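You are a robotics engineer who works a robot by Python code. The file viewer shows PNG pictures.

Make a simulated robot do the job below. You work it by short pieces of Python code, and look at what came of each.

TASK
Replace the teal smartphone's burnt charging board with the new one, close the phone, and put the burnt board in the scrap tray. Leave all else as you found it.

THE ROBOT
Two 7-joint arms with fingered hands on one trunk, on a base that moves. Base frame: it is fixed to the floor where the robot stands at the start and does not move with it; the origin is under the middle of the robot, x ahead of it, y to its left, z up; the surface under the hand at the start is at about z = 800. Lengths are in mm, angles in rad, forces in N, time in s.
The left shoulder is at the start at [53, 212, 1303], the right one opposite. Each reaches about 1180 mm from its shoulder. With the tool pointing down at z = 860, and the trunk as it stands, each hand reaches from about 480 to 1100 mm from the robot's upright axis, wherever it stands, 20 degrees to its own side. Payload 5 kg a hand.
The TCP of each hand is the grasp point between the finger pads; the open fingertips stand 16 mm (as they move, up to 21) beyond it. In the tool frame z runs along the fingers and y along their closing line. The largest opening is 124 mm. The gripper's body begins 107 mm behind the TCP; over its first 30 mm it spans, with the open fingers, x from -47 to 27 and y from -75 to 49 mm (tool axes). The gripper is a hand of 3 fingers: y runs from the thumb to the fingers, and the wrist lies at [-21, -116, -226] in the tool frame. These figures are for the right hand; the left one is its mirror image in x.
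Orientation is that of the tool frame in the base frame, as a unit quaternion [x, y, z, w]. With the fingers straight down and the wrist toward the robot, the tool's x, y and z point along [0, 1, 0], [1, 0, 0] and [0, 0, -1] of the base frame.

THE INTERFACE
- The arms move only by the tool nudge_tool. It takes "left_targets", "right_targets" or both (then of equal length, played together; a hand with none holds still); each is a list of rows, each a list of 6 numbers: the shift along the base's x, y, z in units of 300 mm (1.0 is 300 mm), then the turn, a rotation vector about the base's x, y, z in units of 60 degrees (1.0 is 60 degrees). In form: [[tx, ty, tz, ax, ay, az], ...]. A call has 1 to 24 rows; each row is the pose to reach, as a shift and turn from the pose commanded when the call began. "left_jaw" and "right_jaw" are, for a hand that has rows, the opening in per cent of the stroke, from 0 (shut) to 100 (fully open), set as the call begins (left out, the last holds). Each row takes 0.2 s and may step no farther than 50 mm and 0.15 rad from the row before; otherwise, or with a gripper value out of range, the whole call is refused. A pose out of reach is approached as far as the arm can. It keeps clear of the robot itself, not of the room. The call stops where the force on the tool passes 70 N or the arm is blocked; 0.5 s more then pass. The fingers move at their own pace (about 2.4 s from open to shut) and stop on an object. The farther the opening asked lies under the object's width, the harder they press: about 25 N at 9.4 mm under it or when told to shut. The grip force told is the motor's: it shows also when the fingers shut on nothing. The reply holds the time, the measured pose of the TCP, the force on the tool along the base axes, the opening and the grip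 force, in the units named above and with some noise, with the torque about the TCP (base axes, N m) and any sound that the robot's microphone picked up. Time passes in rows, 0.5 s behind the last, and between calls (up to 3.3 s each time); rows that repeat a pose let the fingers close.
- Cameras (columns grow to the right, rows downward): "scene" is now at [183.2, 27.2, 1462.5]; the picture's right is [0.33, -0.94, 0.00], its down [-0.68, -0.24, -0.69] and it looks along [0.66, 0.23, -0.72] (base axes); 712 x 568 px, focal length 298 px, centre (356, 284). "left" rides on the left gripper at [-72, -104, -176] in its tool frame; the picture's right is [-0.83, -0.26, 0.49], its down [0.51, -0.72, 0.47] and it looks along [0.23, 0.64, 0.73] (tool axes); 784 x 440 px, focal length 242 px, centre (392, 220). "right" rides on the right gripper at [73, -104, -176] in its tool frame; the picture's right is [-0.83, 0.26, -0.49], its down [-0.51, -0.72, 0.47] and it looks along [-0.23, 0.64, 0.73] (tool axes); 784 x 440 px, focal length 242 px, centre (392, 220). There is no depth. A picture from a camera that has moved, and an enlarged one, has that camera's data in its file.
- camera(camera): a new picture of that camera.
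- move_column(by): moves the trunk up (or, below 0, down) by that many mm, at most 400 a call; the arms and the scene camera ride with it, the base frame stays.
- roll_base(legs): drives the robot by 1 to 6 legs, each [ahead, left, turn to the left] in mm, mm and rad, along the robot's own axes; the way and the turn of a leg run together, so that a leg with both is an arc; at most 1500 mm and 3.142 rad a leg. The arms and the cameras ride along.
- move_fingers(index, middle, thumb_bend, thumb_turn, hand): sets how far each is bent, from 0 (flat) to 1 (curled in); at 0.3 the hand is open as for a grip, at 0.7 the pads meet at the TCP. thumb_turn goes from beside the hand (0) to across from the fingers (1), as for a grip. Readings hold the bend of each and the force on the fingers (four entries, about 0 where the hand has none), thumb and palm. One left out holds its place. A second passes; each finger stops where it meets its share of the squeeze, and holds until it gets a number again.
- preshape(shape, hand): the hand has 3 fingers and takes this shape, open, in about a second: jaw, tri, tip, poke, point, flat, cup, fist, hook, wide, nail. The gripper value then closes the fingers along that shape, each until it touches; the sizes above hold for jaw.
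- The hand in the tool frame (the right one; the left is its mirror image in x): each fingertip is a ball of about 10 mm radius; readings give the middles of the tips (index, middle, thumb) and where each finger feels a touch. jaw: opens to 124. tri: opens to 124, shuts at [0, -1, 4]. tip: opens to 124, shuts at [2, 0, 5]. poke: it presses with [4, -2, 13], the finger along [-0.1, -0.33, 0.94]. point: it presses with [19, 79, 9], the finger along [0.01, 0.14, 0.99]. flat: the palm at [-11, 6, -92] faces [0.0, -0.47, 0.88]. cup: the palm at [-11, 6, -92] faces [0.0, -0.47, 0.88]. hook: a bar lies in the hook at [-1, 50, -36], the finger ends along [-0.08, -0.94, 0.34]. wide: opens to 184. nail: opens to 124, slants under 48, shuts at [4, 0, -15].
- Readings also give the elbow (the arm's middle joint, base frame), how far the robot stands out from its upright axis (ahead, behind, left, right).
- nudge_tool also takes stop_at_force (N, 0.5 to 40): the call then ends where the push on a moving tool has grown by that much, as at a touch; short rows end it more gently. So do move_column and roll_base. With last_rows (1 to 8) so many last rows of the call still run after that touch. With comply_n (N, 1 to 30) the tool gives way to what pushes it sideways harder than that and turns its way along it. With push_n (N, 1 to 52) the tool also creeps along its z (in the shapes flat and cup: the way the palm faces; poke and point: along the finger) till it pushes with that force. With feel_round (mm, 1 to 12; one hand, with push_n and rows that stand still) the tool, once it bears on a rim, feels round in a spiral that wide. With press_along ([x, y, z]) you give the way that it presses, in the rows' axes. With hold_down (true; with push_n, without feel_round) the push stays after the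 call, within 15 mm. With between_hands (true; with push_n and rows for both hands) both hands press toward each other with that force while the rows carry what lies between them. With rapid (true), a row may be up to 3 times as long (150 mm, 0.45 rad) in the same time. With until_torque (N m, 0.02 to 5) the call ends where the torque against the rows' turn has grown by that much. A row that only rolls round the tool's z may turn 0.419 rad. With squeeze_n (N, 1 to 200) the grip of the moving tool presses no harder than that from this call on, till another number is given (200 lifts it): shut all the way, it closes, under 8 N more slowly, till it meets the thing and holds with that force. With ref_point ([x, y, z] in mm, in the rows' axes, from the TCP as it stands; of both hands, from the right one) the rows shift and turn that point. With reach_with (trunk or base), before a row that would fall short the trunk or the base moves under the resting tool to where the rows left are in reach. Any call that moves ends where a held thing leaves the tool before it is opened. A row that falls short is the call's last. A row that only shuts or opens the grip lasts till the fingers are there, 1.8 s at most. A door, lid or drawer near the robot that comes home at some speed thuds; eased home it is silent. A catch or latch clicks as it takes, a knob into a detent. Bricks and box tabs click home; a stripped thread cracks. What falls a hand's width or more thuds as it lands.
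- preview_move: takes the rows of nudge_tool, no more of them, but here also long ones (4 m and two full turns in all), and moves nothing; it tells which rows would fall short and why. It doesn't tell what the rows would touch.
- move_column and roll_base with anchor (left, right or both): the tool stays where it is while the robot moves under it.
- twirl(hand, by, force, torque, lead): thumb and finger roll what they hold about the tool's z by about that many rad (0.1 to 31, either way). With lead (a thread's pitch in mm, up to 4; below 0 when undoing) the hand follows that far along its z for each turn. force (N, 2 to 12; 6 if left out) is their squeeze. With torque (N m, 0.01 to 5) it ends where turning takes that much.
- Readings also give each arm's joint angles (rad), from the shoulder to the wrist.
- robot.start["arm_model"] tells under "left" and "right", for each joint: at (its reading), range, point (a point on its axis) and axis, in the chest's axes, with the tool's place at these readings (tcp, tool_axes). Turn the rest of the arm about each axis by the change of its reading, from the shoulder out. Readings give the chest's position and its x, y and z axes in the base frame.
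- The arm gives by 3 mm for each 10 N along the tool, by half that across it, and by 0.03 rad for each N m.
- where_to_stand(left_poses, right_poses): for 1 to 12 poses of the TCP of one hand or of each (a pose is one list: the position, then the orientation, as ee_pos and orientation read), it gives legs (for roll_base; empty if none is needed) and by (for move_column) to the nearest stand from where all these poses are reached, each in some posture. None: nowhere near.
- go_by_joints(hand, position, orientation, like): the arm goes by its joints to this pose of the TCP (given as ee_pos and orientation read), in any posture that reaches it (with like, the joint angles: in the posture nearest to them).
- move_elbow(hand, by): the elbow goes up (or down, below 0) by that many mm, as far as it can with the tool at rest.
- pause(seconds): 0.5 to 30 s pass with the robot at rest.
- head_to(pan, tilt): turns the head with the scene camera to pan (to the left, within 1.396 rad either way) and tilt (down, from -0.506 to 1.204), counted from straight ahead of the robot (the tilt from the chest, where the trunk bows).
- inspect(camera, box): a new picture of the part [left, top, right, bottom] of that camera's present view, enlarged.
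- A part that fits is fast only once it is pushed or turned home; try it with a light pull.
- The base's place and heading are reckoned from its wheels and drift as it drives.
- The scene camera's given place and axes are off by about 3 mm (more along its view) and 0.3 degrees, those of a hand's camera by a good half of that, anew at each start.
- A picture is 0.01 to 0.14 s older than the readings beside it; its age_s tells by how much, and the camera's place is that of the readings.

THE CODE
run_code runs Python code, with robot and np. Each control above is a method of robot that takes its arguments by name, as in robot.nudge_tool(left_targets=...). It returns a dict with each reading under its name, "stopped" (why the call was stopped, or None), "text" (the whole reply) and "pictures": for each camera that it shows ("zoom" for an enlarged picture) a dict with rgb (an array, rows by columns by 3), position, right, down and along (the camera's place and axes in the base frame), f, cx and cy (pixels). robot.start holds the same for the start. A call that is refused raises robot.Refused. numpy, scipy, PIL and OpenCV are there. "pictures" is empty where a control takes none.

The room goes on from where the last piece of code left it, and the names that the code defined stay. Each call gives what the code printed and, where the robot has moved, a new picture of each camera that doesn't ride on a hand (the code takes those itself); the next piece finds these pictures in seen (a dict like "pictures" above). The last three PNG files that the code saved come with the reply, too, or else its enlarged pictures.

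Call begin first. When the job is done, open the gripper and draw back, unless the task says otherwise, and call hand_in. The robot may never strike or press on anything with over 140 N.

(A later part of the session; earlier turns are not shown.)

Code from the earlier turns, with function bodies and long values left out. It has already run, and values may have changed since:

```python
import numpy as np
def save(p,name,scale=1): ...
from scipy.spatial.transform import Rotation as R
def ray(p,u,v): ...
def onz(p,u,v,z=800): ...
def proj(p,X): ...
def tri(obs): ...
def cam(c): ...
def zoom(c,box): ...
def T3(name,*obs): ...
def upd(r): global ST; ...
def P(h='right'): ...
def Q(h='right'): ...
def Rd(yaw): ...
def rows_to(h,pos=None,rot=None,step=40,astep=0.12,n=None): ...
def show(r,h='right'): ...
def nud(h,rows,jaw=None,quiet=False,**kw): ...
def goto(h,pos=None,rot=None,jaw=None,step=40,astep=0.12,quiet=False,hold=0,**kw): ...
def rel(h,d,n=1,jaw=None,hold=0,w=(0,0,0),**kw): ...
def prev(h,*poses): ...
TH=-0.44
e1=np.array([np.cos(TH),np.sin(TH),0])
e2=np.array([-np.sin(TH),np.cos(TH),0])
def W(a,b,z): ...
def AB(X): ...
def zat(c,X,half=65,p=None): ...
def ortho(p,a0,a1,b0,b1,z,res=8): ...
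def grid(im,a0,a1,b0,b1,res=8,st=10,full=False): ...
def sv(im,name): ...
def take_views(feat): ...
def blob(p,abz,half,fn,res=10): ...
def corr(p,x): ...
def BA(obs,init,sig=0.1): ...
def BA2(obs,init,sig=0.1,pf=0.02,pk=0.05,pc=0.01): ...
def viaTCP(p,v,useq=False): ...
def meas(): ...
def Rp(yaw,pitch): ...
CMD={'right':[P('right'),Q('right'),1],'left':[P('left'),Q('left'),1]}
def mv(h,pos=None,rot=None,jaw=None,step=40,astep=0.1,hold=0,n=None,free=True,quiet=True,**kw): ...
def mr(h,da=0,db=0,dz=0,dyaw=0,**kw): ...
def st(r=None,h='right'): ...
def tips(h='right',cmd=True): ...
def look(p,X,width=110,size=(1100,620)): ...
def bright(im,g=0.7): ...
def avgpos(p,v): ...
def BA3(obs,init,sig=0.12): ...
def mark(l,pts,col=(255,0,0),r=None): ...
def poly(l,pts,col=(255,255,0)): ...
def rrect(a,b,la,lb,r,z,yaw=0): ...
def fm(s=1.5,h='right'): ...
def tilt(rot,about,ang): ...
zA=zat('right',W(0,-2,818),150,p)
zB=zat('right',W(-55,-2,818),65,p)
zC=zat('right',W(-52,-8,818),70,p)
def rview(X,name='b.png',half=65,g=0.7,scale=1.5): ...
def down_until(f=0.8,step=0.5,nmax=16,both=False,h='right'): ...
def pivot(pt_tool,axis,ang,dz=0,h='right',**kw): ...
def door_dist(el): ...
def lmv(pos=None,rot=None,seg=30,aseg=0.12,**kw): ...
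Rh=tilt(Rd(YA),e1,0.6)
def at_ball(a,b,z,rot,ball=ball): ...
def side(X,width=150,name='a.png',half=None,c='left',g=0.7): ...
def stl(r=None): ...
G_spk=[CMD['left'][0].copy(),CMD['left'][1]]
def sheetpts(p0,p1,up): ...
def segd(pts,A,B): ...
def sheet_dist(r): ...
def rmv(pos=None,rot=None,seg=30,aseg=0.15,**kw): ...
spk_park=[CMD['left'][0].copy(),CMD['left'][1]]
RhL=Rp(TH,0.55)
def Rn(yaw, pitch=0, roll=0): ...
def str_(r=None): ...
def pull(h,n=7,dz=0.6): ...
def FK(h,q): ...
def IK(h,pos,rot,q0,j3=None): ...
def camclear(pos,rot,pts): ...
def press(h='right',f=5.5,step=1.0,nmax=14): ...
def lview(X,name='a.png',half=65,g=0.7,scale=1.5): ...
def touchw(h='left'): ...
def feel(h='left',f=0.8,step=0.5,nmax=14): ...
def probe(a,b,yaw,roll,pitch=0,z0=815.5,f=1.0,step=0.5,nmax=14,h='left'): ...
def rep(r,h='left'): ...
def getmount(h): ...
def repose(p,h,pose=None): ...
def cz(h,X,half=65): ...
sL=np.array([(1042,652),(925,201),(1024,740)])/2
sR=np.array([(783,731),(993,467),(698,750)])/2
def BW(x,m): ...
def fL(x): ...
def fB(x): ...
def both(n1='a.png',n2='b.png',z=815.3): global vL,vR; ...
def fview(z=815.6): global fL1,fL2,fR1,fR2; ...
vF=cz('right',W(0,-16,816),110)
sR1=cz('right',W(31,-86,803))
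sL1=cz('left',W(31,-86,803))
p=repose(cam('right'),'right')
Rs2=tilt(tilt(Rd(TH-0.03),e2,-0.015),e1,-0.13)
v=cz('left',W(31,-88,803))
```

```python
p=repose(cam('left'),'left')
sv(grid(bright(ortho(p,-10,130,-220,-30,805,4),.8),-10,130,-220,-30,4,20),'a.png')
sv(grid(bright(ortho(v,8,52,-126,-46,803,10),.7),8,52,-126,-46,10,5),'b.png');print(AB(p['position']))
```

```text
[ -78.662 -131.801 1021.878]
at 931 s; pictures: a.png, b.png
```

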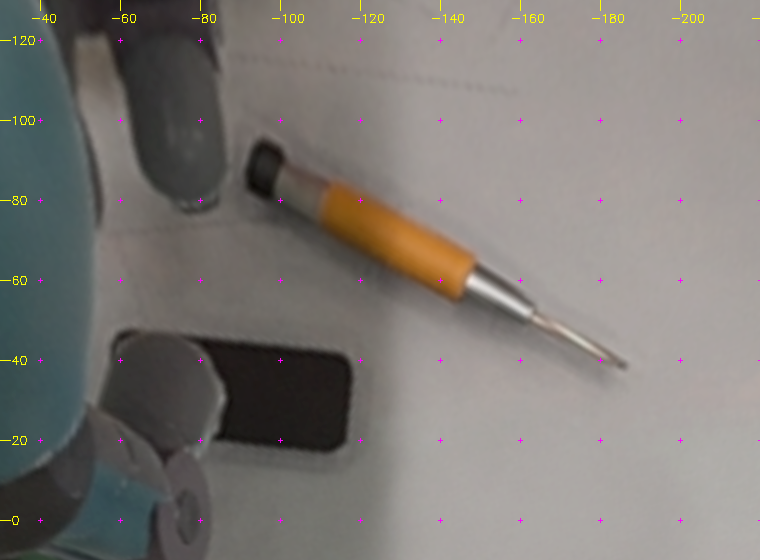

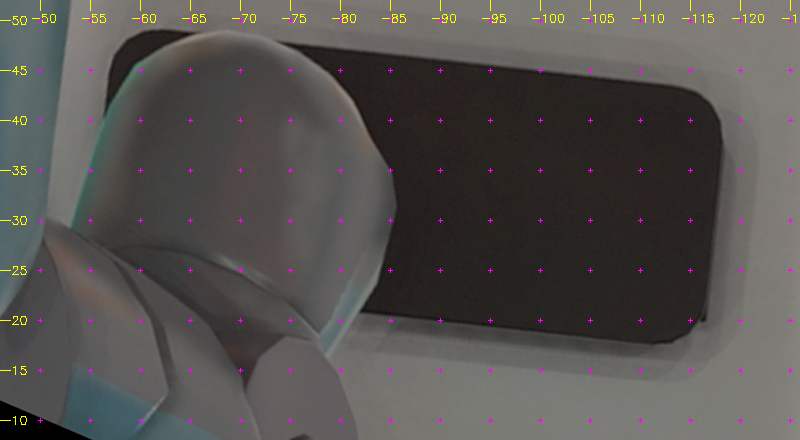

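```python
r=mv('left',W(31,-78.5,815),step=8,hold=1,jaw=21);r=mv('left',W(31,-78.5,802),step=3,hold=2);rep(r);stl()
v=cz('left',W(40,-85,803));save(dict(rgb=bright(v['rgb'],.7)),'a.png',1.5)
sv(grid(bright(ortho(v,8,100,-126,-46,803,8),.7),8,100,-126,-46,8,5),'b.png')
```

```text
[ 31.05 -78.45 801.95] 0.0 0.1 [ 0.3 -0.2 -0.1] w 25.8 []
cmd [ 31.051 -78.448 801.954] meas [ 31.665 -77.825 801.4  ] F [0.19, -0.32, -0.09] T [0.01, 0.0, 0.02] w 25.8 g 0.1 ff [0.0, 0.0, 0.0, 0.0, 0.1, 0.1] tips [-4.1, 22.8, -14.8] [-2.8, -24.3, -16.9]
     touch None R 0.0
at 934 s; pictures: scene, a.png, b.png
```

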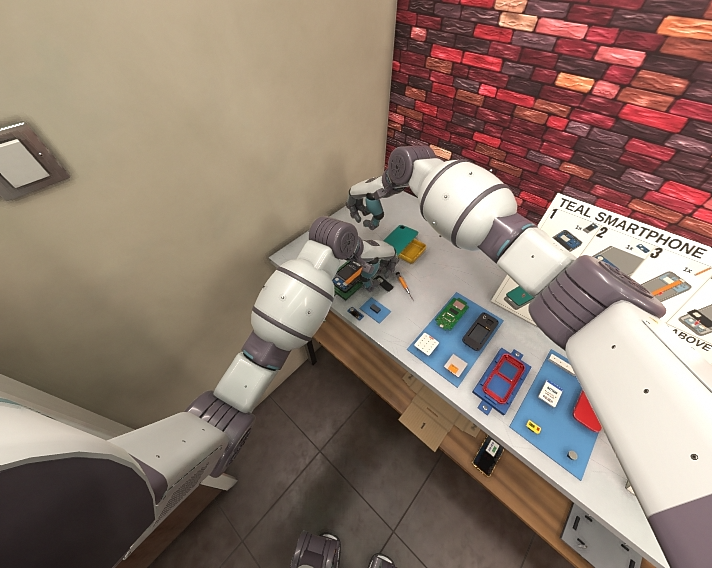

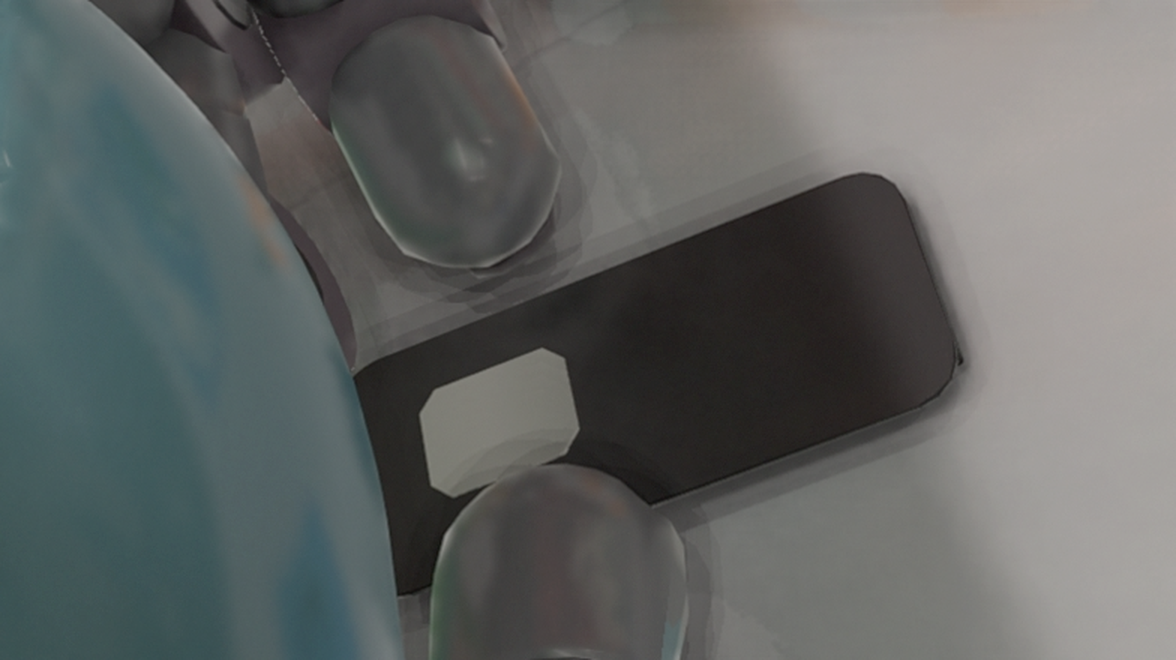

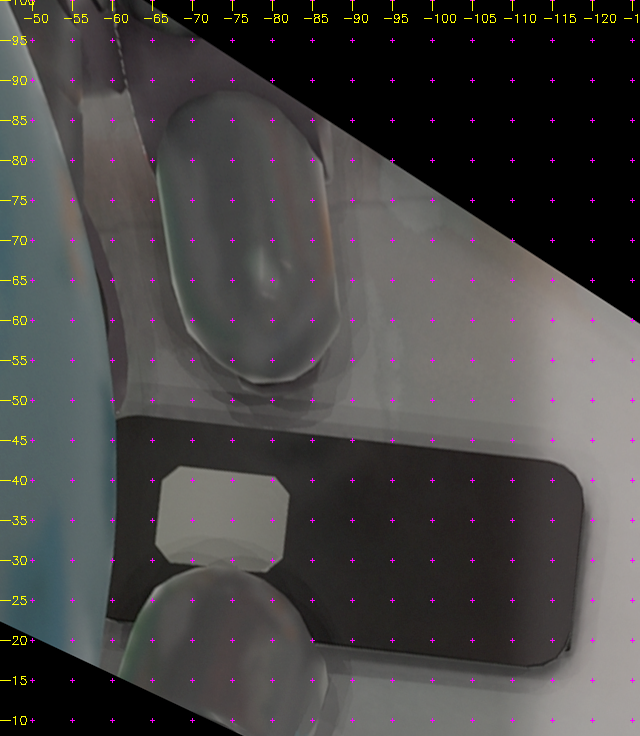

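```python
r=mv('left',W(31.5,-82,802),jaw=11,hold=6,free=False)
for i in range(14):
    r=mr('left',dz=-0.4,hold=2,free=False);rep(r);ff=r['left_finger forces']
    if min(ff[0],ff[4])>0.35 or max(ff[0],ff[4])>2.5: break
stl()
```

```text
[ 31.5 -82.  801.6] 0.0 0.0 [ 0.5 -0.   0.1] w 13.7 []
[ 31.5 -82.  801.2] 0.0 0.1 [ 0.   0.1 -0.4] w 13.7 []
[ 31.5 -82.  800.8] 0.1 0.0 [-0.1  0.4 -0.2] w 13.7 []
[ 31.5 -82.  800.4] 0.0 0.1 [0.4 0.  0. ] w 13.7 []
[ 31.5 -82.  800. ] 0.1 0.0 [0.2 0.1 0.3] w 13.7 []
[ 31.5 -82.  799.6] 0.0 0.1 [ 0.3 -0.3 -0.1] w 13.7 []
[ 31.5 -82.  799.2] 0.0 0.0 [0.1 0.2 0.2] w 13.7 []
[ 31.5 -82.  798.8] 0.1 0.0 [-0.3  0.2 -0.2] w 13.7 []
[ 31.5 -82.  798.4] 0.0 0.0 [0.3 0.1 0. ] w 13.7 []
[ 31.5 -82.  798. ] 0.0 0.7 [-0.3  0.1  0.3] w 13.7 [None, None, [21.7, -79.8, 802.6]]
[ 31.5 -82.  797.6] 0.0 1.2 [-0.5 -0.3  1.4] w 13.3 [None, None, [22.9, -79.1, 802.4]]
[ 31.5 -82.  797.2] 0.3 1.7 [ 0.2 -0.3  1.6] w 13.6 [None, None, [22.8, -77.5, 802.8]]
[ 31.5 -82.  796.8] 0.4 3.0 [0.7 0.1 3.2] w 13.6 [[41.9, -92.2, 802.3], None, [21.5, -78.5, 801.7]]
cmd [ 31.5 -82.  796.8] meas [ 31.671 -83.238 798.6  ] F [0.72, -0.22, 3.2] T [0.02, 0.01, 0.01] w 13.6 g 0.1 ff [0.4, 0.0, 0.0, 0.0, 3.0, 0.0] tips [-5.2, 16.8, -14.1] [-3.1, -17.5, -16.5]
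     touch [[-10.5, 10.8, -4.0], None, [2.5, -10.0, -5.5]] R 0.0
at 945 s; pictures: scene
```

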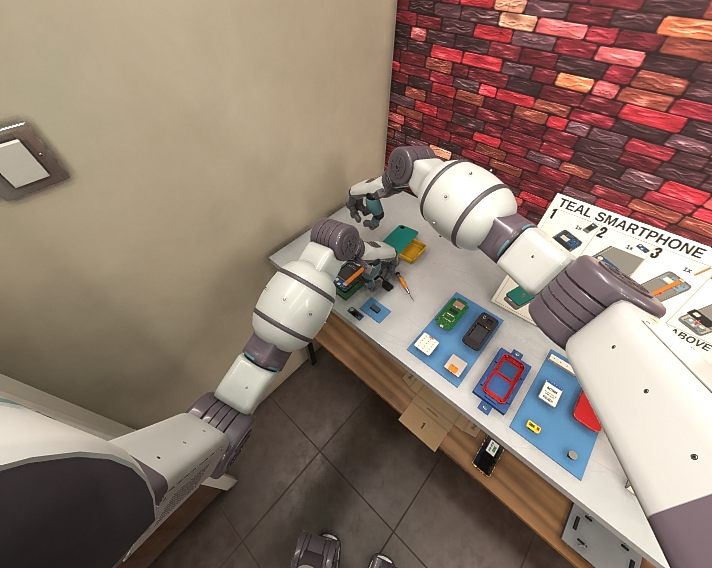

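```python
r=mr('left',dz=3.5,hold=1,free=False)
Rs3=tilt(tilt(Rd(TH-0.03),e2,0.005),e1,-0.13)
r=mv('left',W(31.8,-79.5,800.3),Rs3,jaw=20.5,hold=6,free=False);rep(r)
for z in (798.5,797.3,796.3):
    r=mv('left',W(31.8,-79.5,z),hold=2,free=False);rep(r)
    if max(r['left_finger forces'])>0.5: break
v=cz('left',W(40,-85,803));save(dict(rgb=bright(v['rgb'],.7)),'a.png',1.5);save(cam('left'),'b.png')
```

```text
[ 31.8 -79.5 800.3] 0.1 0.0 [-0.   0.2  0.1] w 24.4 []
[ 31.8 -79.5 798.5] 0.0 0.0 [-0.4  0.1  0.1] w 24.4 []
[ 31.8 -79.5 797.3] 0.1 0.0 [ 0.1 -0.2 -0.1] w 24.4 []
[ 31.8 -79.5 796.3] 0.0 0.0 [ 0.1 -0.   0.1] w 24.4 []
at 949 s; pictures: scene, a.png, b.png
```

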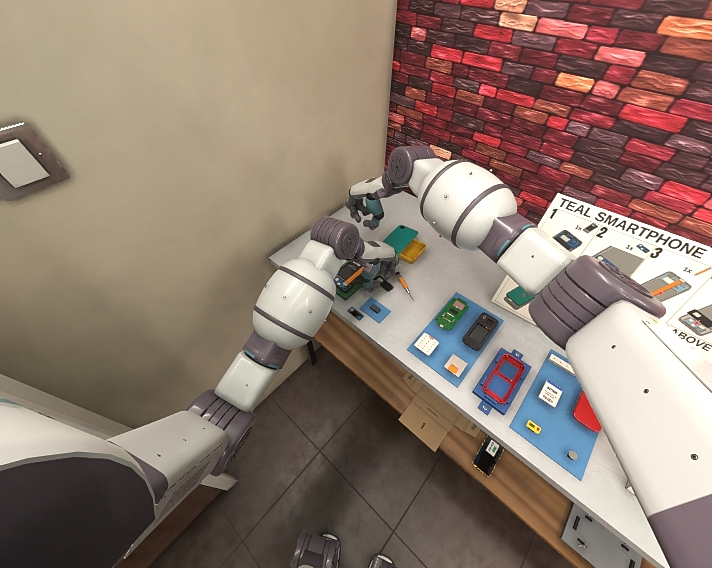

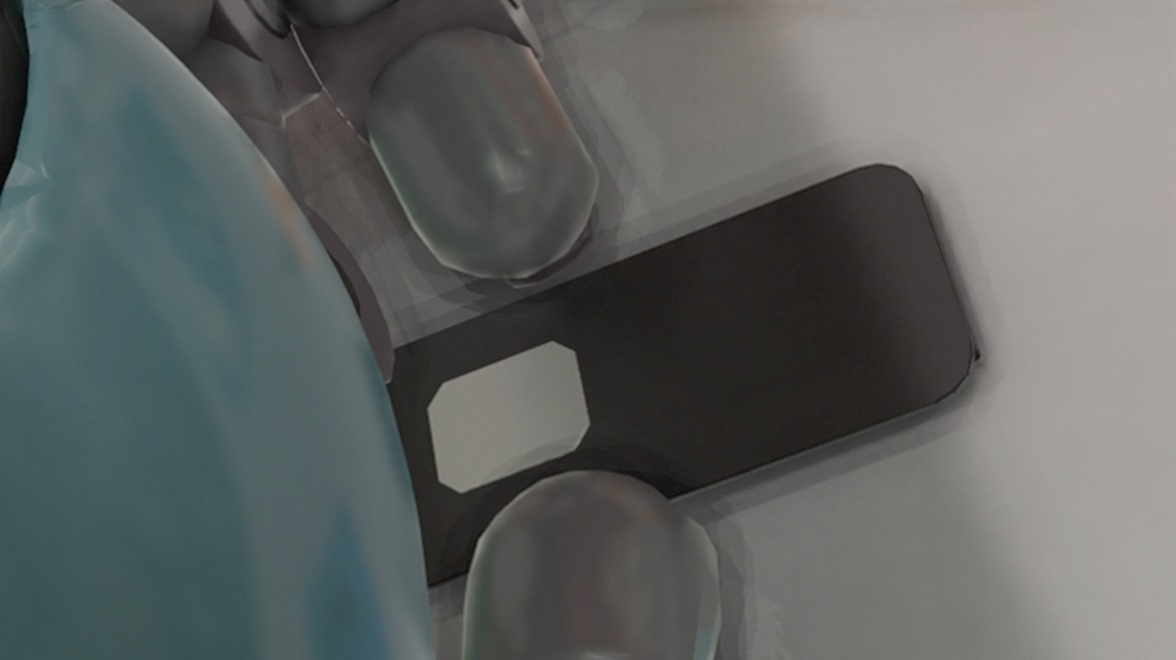

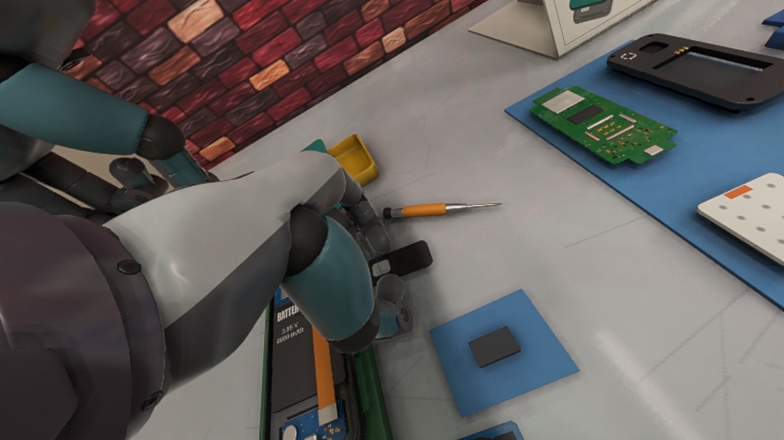

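```python
r=mr('left',da=1.0,hold=1,free=False)
r=mv('left',jaw=0,hold=14,free=False,squeeze_n=3.5);rep(r);stl()
boxS=[345,215,475,288]
s0=repose(zoom('left',boxS),'left');S_grip=[CMD['left'][0].copy(),CMD['left'][1]]
r=mr('left',dz=6,step=1,hold=1,free=False);rep(r)
s1=repose(zoom('left',boxS),'left')
sv(np.vstack([bright(s0['rgb'],.7),bright(s1['rgb'],.7)]),'a.png')
```

```text
[ 32.8 -79.5 796.3] 5.3 2.9 [-0.   0.1  0.3] w 16.7 [[44.8, -81.5, 804.1], None, [18.6, -81.4, 803.0]]
cmd [ 32.8 -79.5 796.3] meas [ 32.118 -79.491 797.5  ] F [0.02, 0.05, 0.33] T [0.0, 0.01, 0.02] w 16.7 g 3.6 ff [5.3, 0.0, 0.0, 0.0, 2.9, 0.0] tips [-5.4, 16.5, -14.7] [-1.6, -20.7, -17.2]
     touch [[-2.6, 12.0, -7.5], None, [-3.2, -14.1, -6.3]] R 0.1
[ 32.8 -79.5 802.3] 5.3 2.9 [-0.4  0.2  0.2] w 16.7 [[44.9, -82.8, 809.4], None, [19.4, -80.9, 809.6]]
at 955 s; pictures: scene, a.png
```

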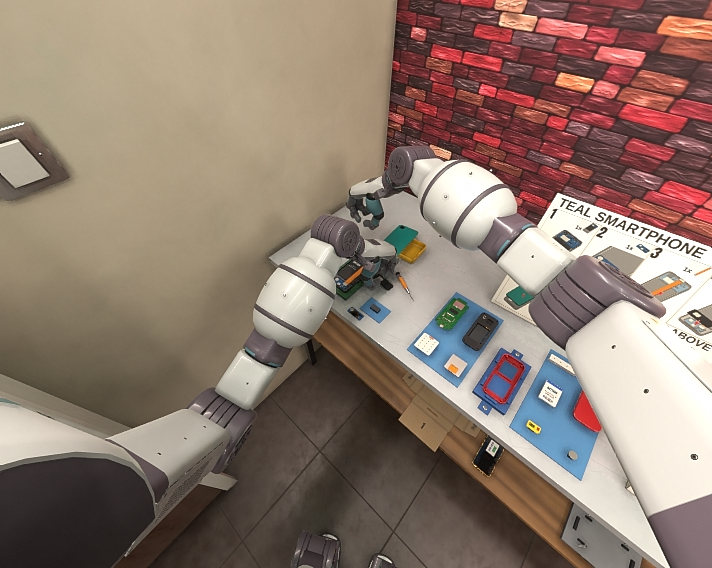

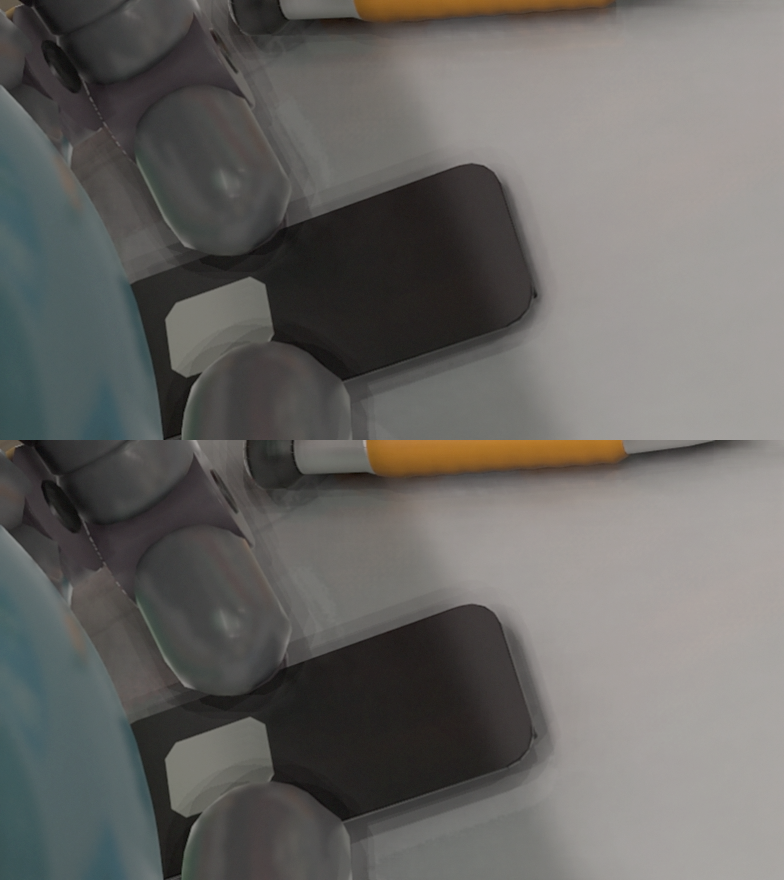

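```python
r=mv('left',W(32.8,-79.5,840),step=5,hold=1,free=False)
Rs4=R.from_euler('z',0.125)*Rs3
r=mv('left',W(-57,5.5,840),Rs4,step=7,hold=1);rep(r);print(AB(r['left_elbow']))
r=mv('left',W(-57,5.5,824),step=3,hold=1);rep(r)
r=rmv(W(100,10,885),Rh);r=rmv(W(85,-4,865),Rh)
def sview(z=820.3):
    global sL,sR
    sL=cz('left',W(-56,-8,822));sR=cz('right',W(-56,-5,822))
    sv(np.vstack([grid(bright(ortho(v,-82,-34,-42,36,z,11),.6),-82,-34,-42,36,11,5) for v in (sL,sR)]),'a.png')
    save(dict(rgb=bright(sR['rgb'],.6)),'b.png',1.5)
sview()
```

```text
[-56.99   5.54 840.02] 6.0 2.8 [-0.3  0.8 -0.1] w 16.7 [[-44.8, 4.7, 847.6], None, [-70.7, 2.4, 847.2]]
[-561.126  -65.549  866.6  ]
[-57.01   5.47 823.97] 6.2 2.8 [-0.1 -0.5 -0.2] w 16.7 [[-45.4, 4.7, 831.3], None, [-70.6, 1.9, 831.3]]
R elbow [ -49.89  -624.647 1007.2  ] sheet 133
R elbow [ -59.356 -640.93   995.4  ] sheet 125
at 968 s; pictures: scene, a.png, b.png
```

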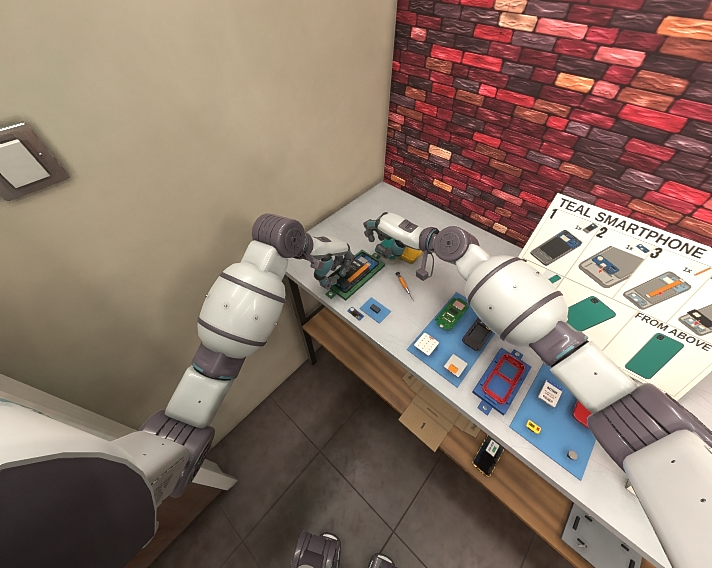

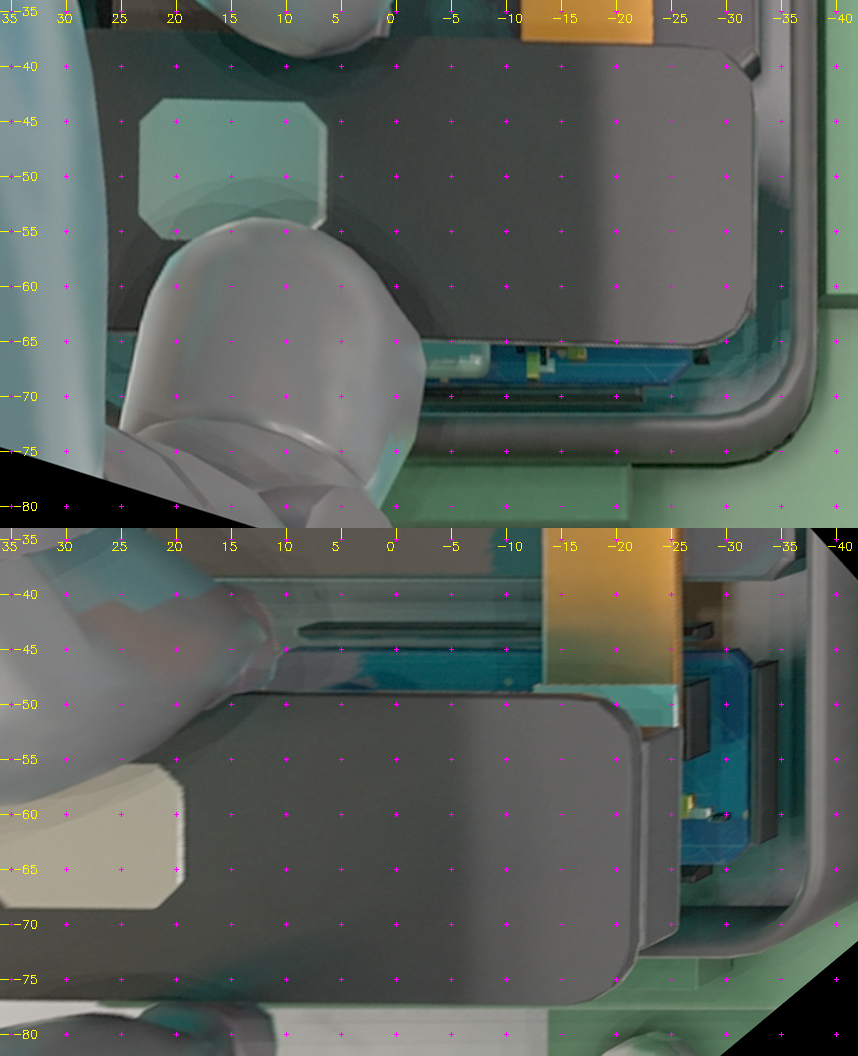

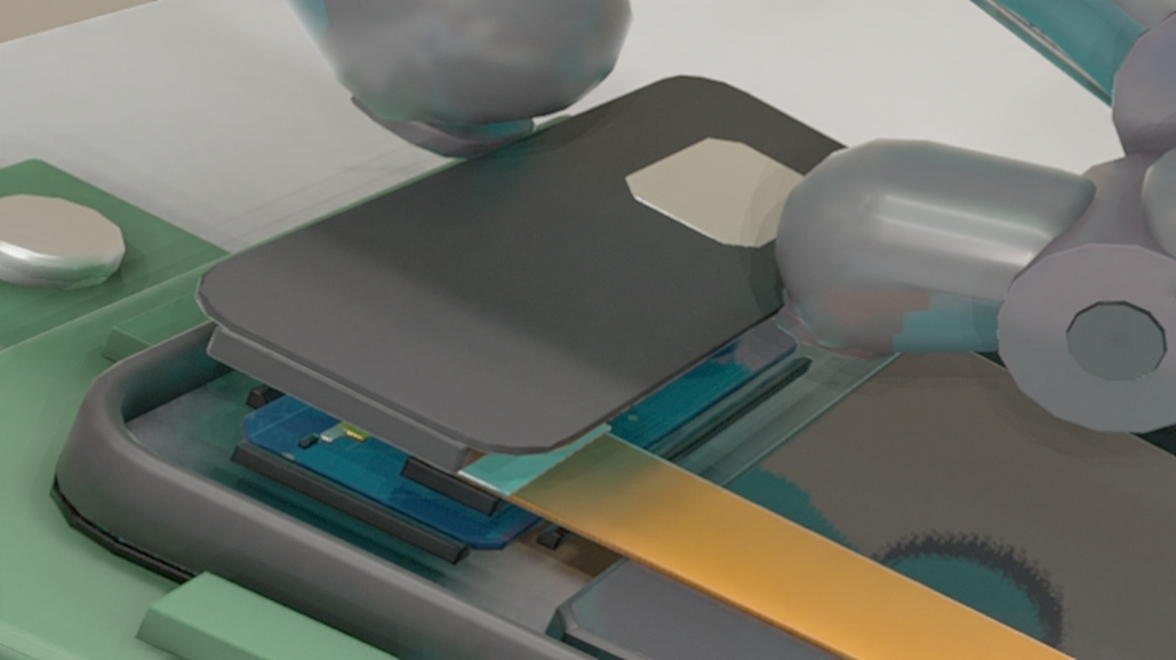

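```python
r=pivot([-9,-1,-6],[0,0,1],0.017,h='left')
r=mr('left',da=0.3,db=-0.3,dz=-6,step=2,hold=1,free=False);rep(r)
for i in range(10):
    r=mr('left',dz=-0.6,hold=2,free=False);rep(r)
    if r['left_mean force'][2]>0.9 or r['stopped'] or 'heard' in r['text']: break
sview()
```

```text
[-56.85   5.18 817.97] 6.3 2.8 [ 0.2  0.3 -0.6] w 16.7 [[-44.6, 3.5, 825.5], None, [-70.5, 2.4, 825.1]]
[-56.85   5.18 817.37] 6.4 2.7 [0.2 0.3 0. ] w 16.7 [[-44.5, 3.8, 824.5], None, [-70.4, 2.2, 824.8]]
[-56.85   5.18 816.77] 6.8 2.8 [ 0.  -0.1 -0.2] w 16.6 [[-45.5, 3.3, 824.0], None, [-70.6, 2.8, 824.3]]
[-56.85   5.18 816.17] 6.7 2.6 [ 0.3  0.2 -0. ] w 16.6 [[-45.0, 3.0, 823.7], None, [-70.3, 2.6, 823.7]]
[-56.85   5.18 815.57] 6.7 2.7 [ 0.1  0.1 -0.5] w 16.6 [[-45.3, 3.5, 823.5], None, [-71.0, 2.1, 822.6]]
[-56.85   5.18 814.97] 6.7 2.7 [0.2 0.1 0.3] w 16.6 [[-44.9, 3.0, 822.1], None, [-70.2, 2.6, 821.3]]
[-56.85   5.18 814.37] 6.6 2.8 [-0.3 -0.5 -0.1] w 16.6 [[-44.4, 4.0, 821.8], None, [-70.3, 3.5, 821.6]]
[-56.85   5.18 813.77] 6.7 2.8 [-0.3 -0.1 -0. ] w 16.6 [[-44.4, 3.9, 821.4], None, [-70.9, 2.5, 820.8]]
[-56.85   5.18 813.17] 6.6 4.3 [-0.1 -0.3  1.1] w 16.9 [[-44.7, 2.6, 820.4], None, [-70.7, 3.2, 820.3]]
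at 975 s; pictures: scene, a.png, b.png
```

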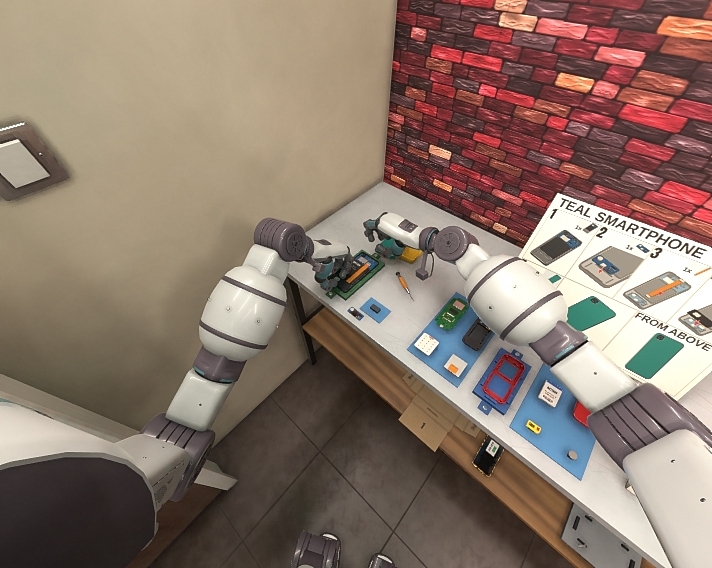

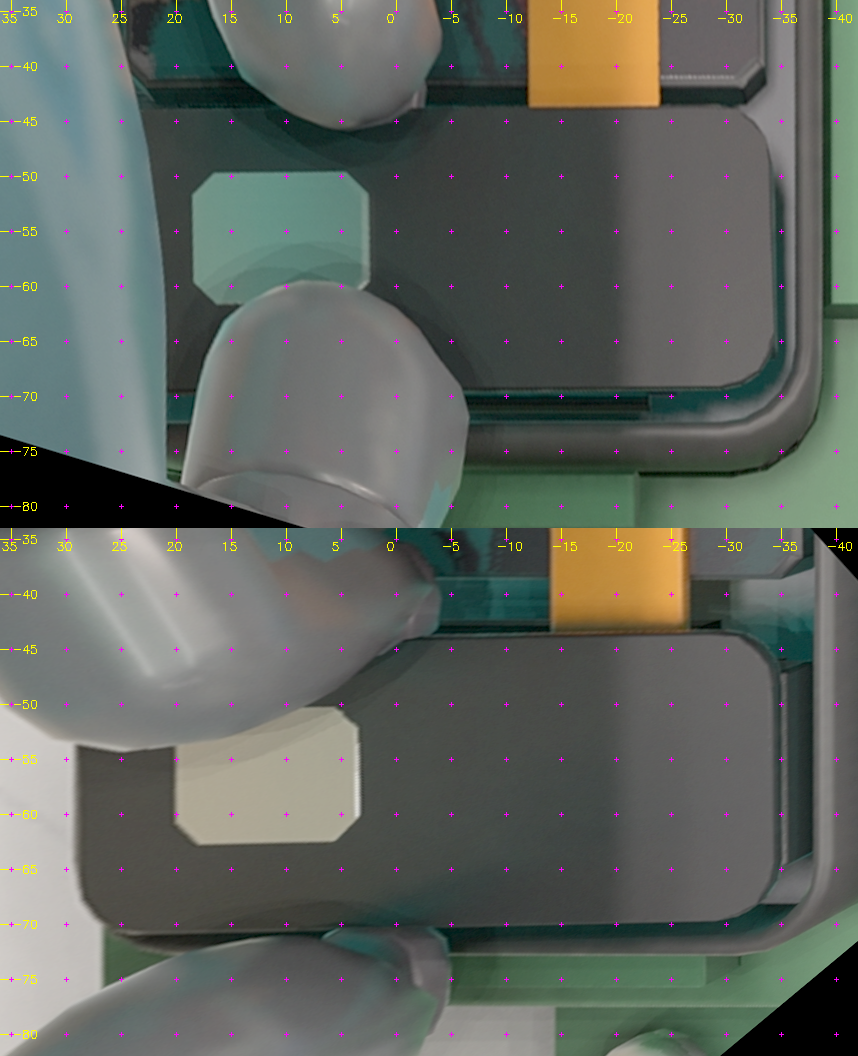

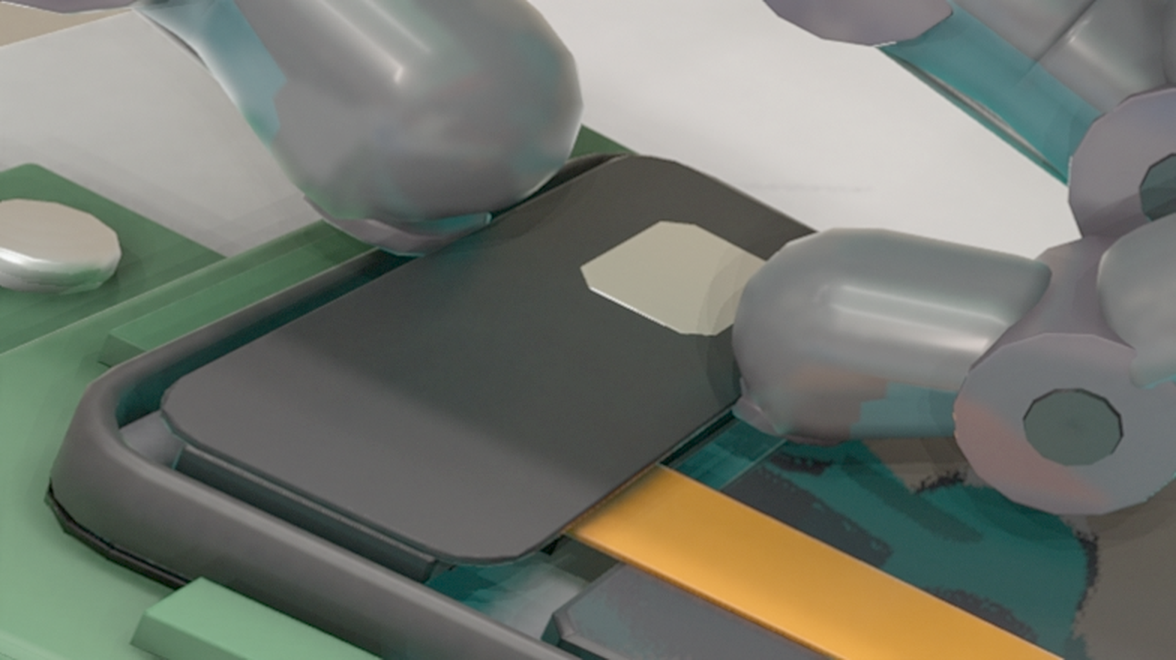

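```python
r=mr('left',dz=0.5,free=False);r=mr('left',da=-0.6,hold=1,free=False);rep(r)
for i in range(6):
    r=mr('left',dz=-0.5,hold=2,free=False);rep(r)
    if r['left_mean force'][2]>3.5 or r['stopped'] or 'heard' in r['text']: break
sview()
sv(np.vstack([grid(bright(ortho(v,-82,-34,-42,36,820.3,11),.6),-82,-34,-42,36,11,5) for v in (zB,zC)]),'c.png');print(AB(zB['position']),AB(zC['position']))
```

```text
[-57.45   5.18 813.67] 6.8 3.6 [0.9 0.2 0.3] w 16.9 [[-45.2, 3.0, 821.1], None, [-71.9, 3.1, 820.7]]
[-57.45   5.18 813.17] 6.7 5.5 [-0.1  0.1  1.9] w 17.3 [[-44.9, 3.3, 821.3], None, [-71.7, 4.0, 819.9]]
[-57.45   5.18 812.67] 7.0 6.2 [-0.1  0.2  2.5] w 17.3 [[-45.4, 3.0, 820.7], None, [-71.6, 4.2, 819.5]]
   >> heard: snap
[-57.45   5.18 812.17] 8.3 7.3 [ 0.8 -0.3  3.8] w 17.5 [[-45.0, 5.0, 819.6], None, [-71.1, 7.2, 819.3]]
[-104.014  -17.357 1058.   ] [ -48.739  -95.562 1036.   ]
at 978 s; pictures: scene, a.png, b.png, c.png
```

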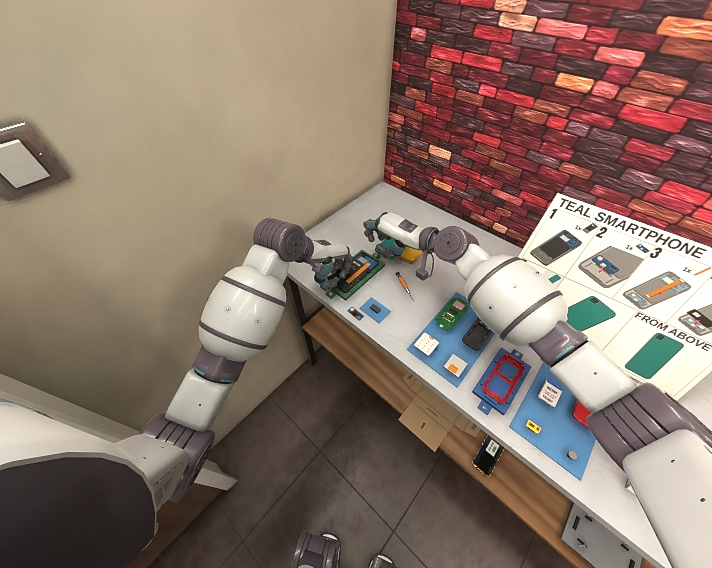

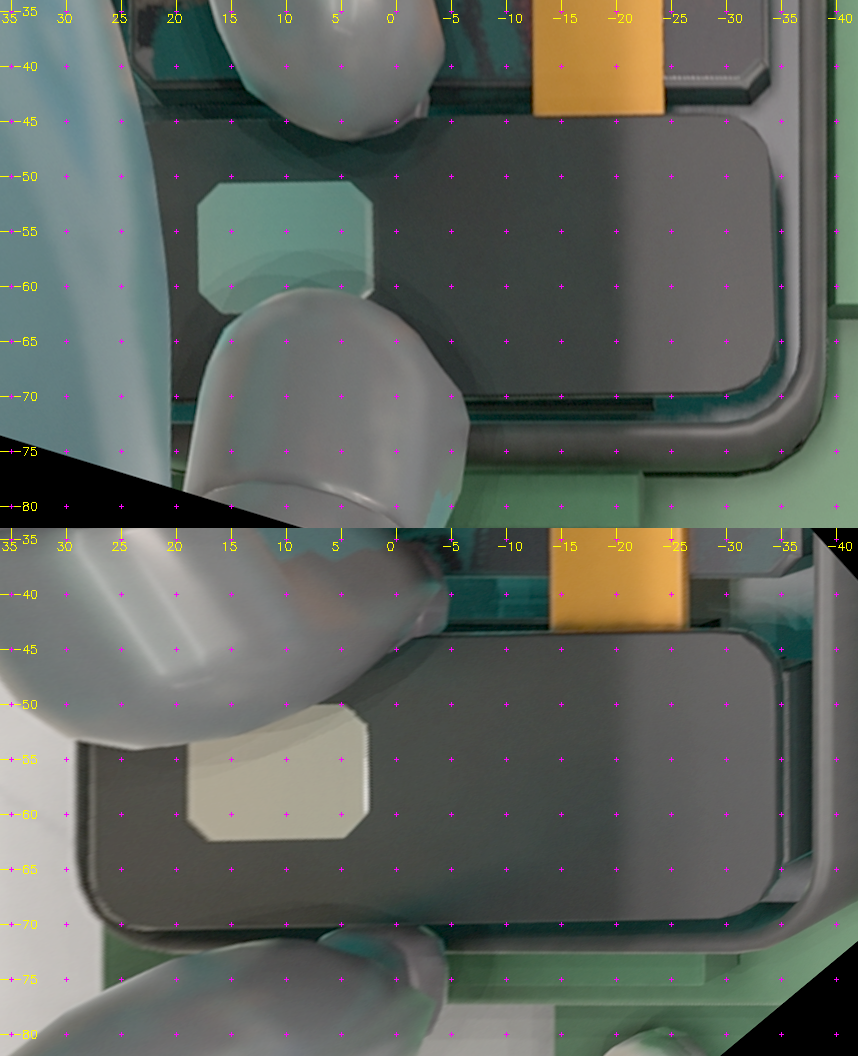

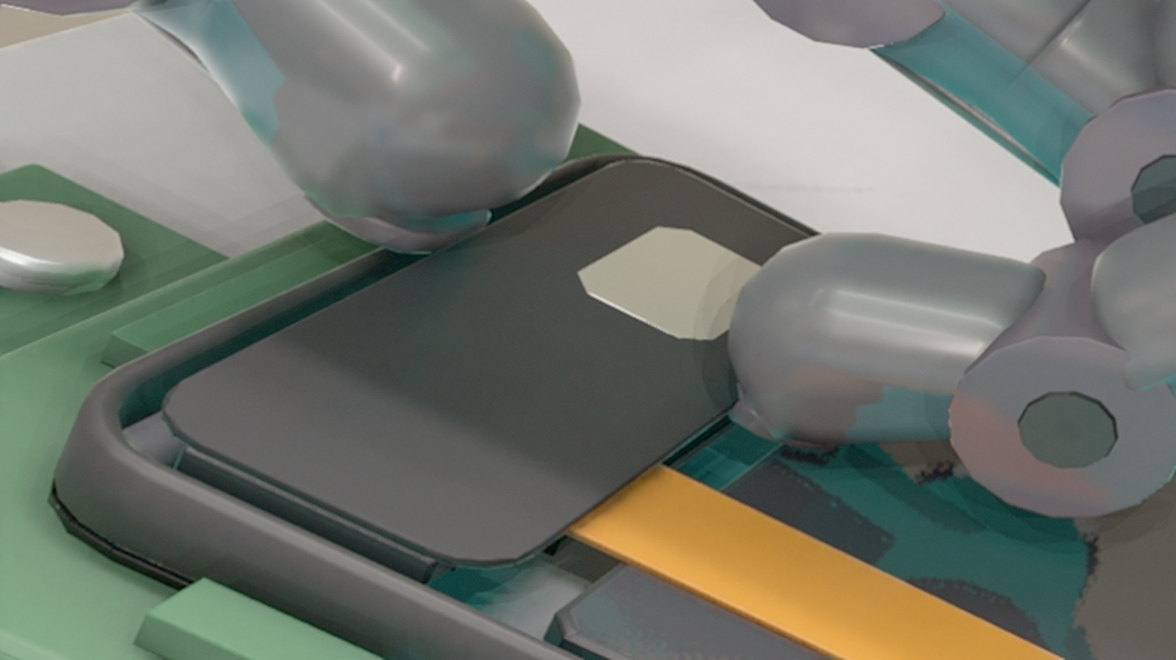

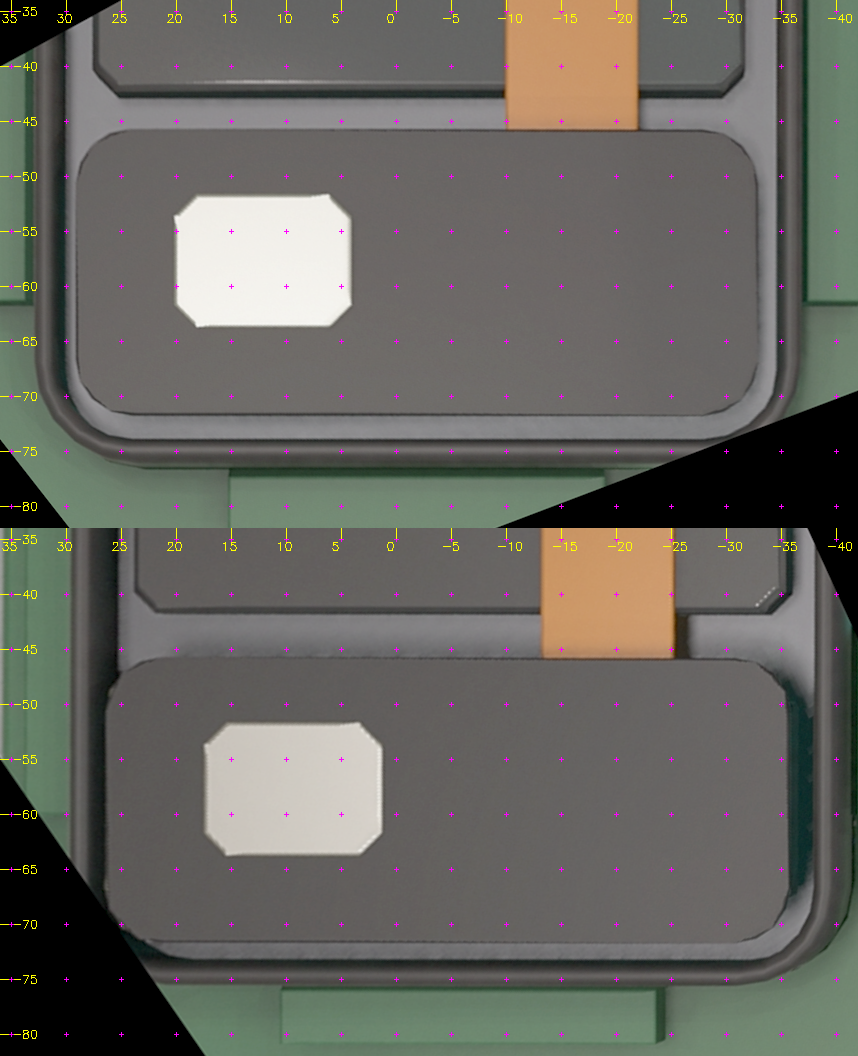

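```python
r=mv('left',jaw=21,hold=6,free=False);rep(r);stl()
sview()
```

```text
[-57.45   5.18 812.17] 0.0 0.0 [ 0.1 -0.1  0.5] w 27.1 []
cmd [-57.45    5.176 812.169] meas [-56.61    4.739 814.1  ] F [0.08, -0.12, 0.54] T [-0.02, 0.0, -0.02] w 27.1 g 0.1 ff [0.0, 0.0, 0.0, 0.0, 0.0, 0.0] tips [-3.6, 23.0, -13.7] [-3.2, -23.7, -16.1]
     touch None R 0.0
at 980 s; pictures: scene, a.png, b.png
```

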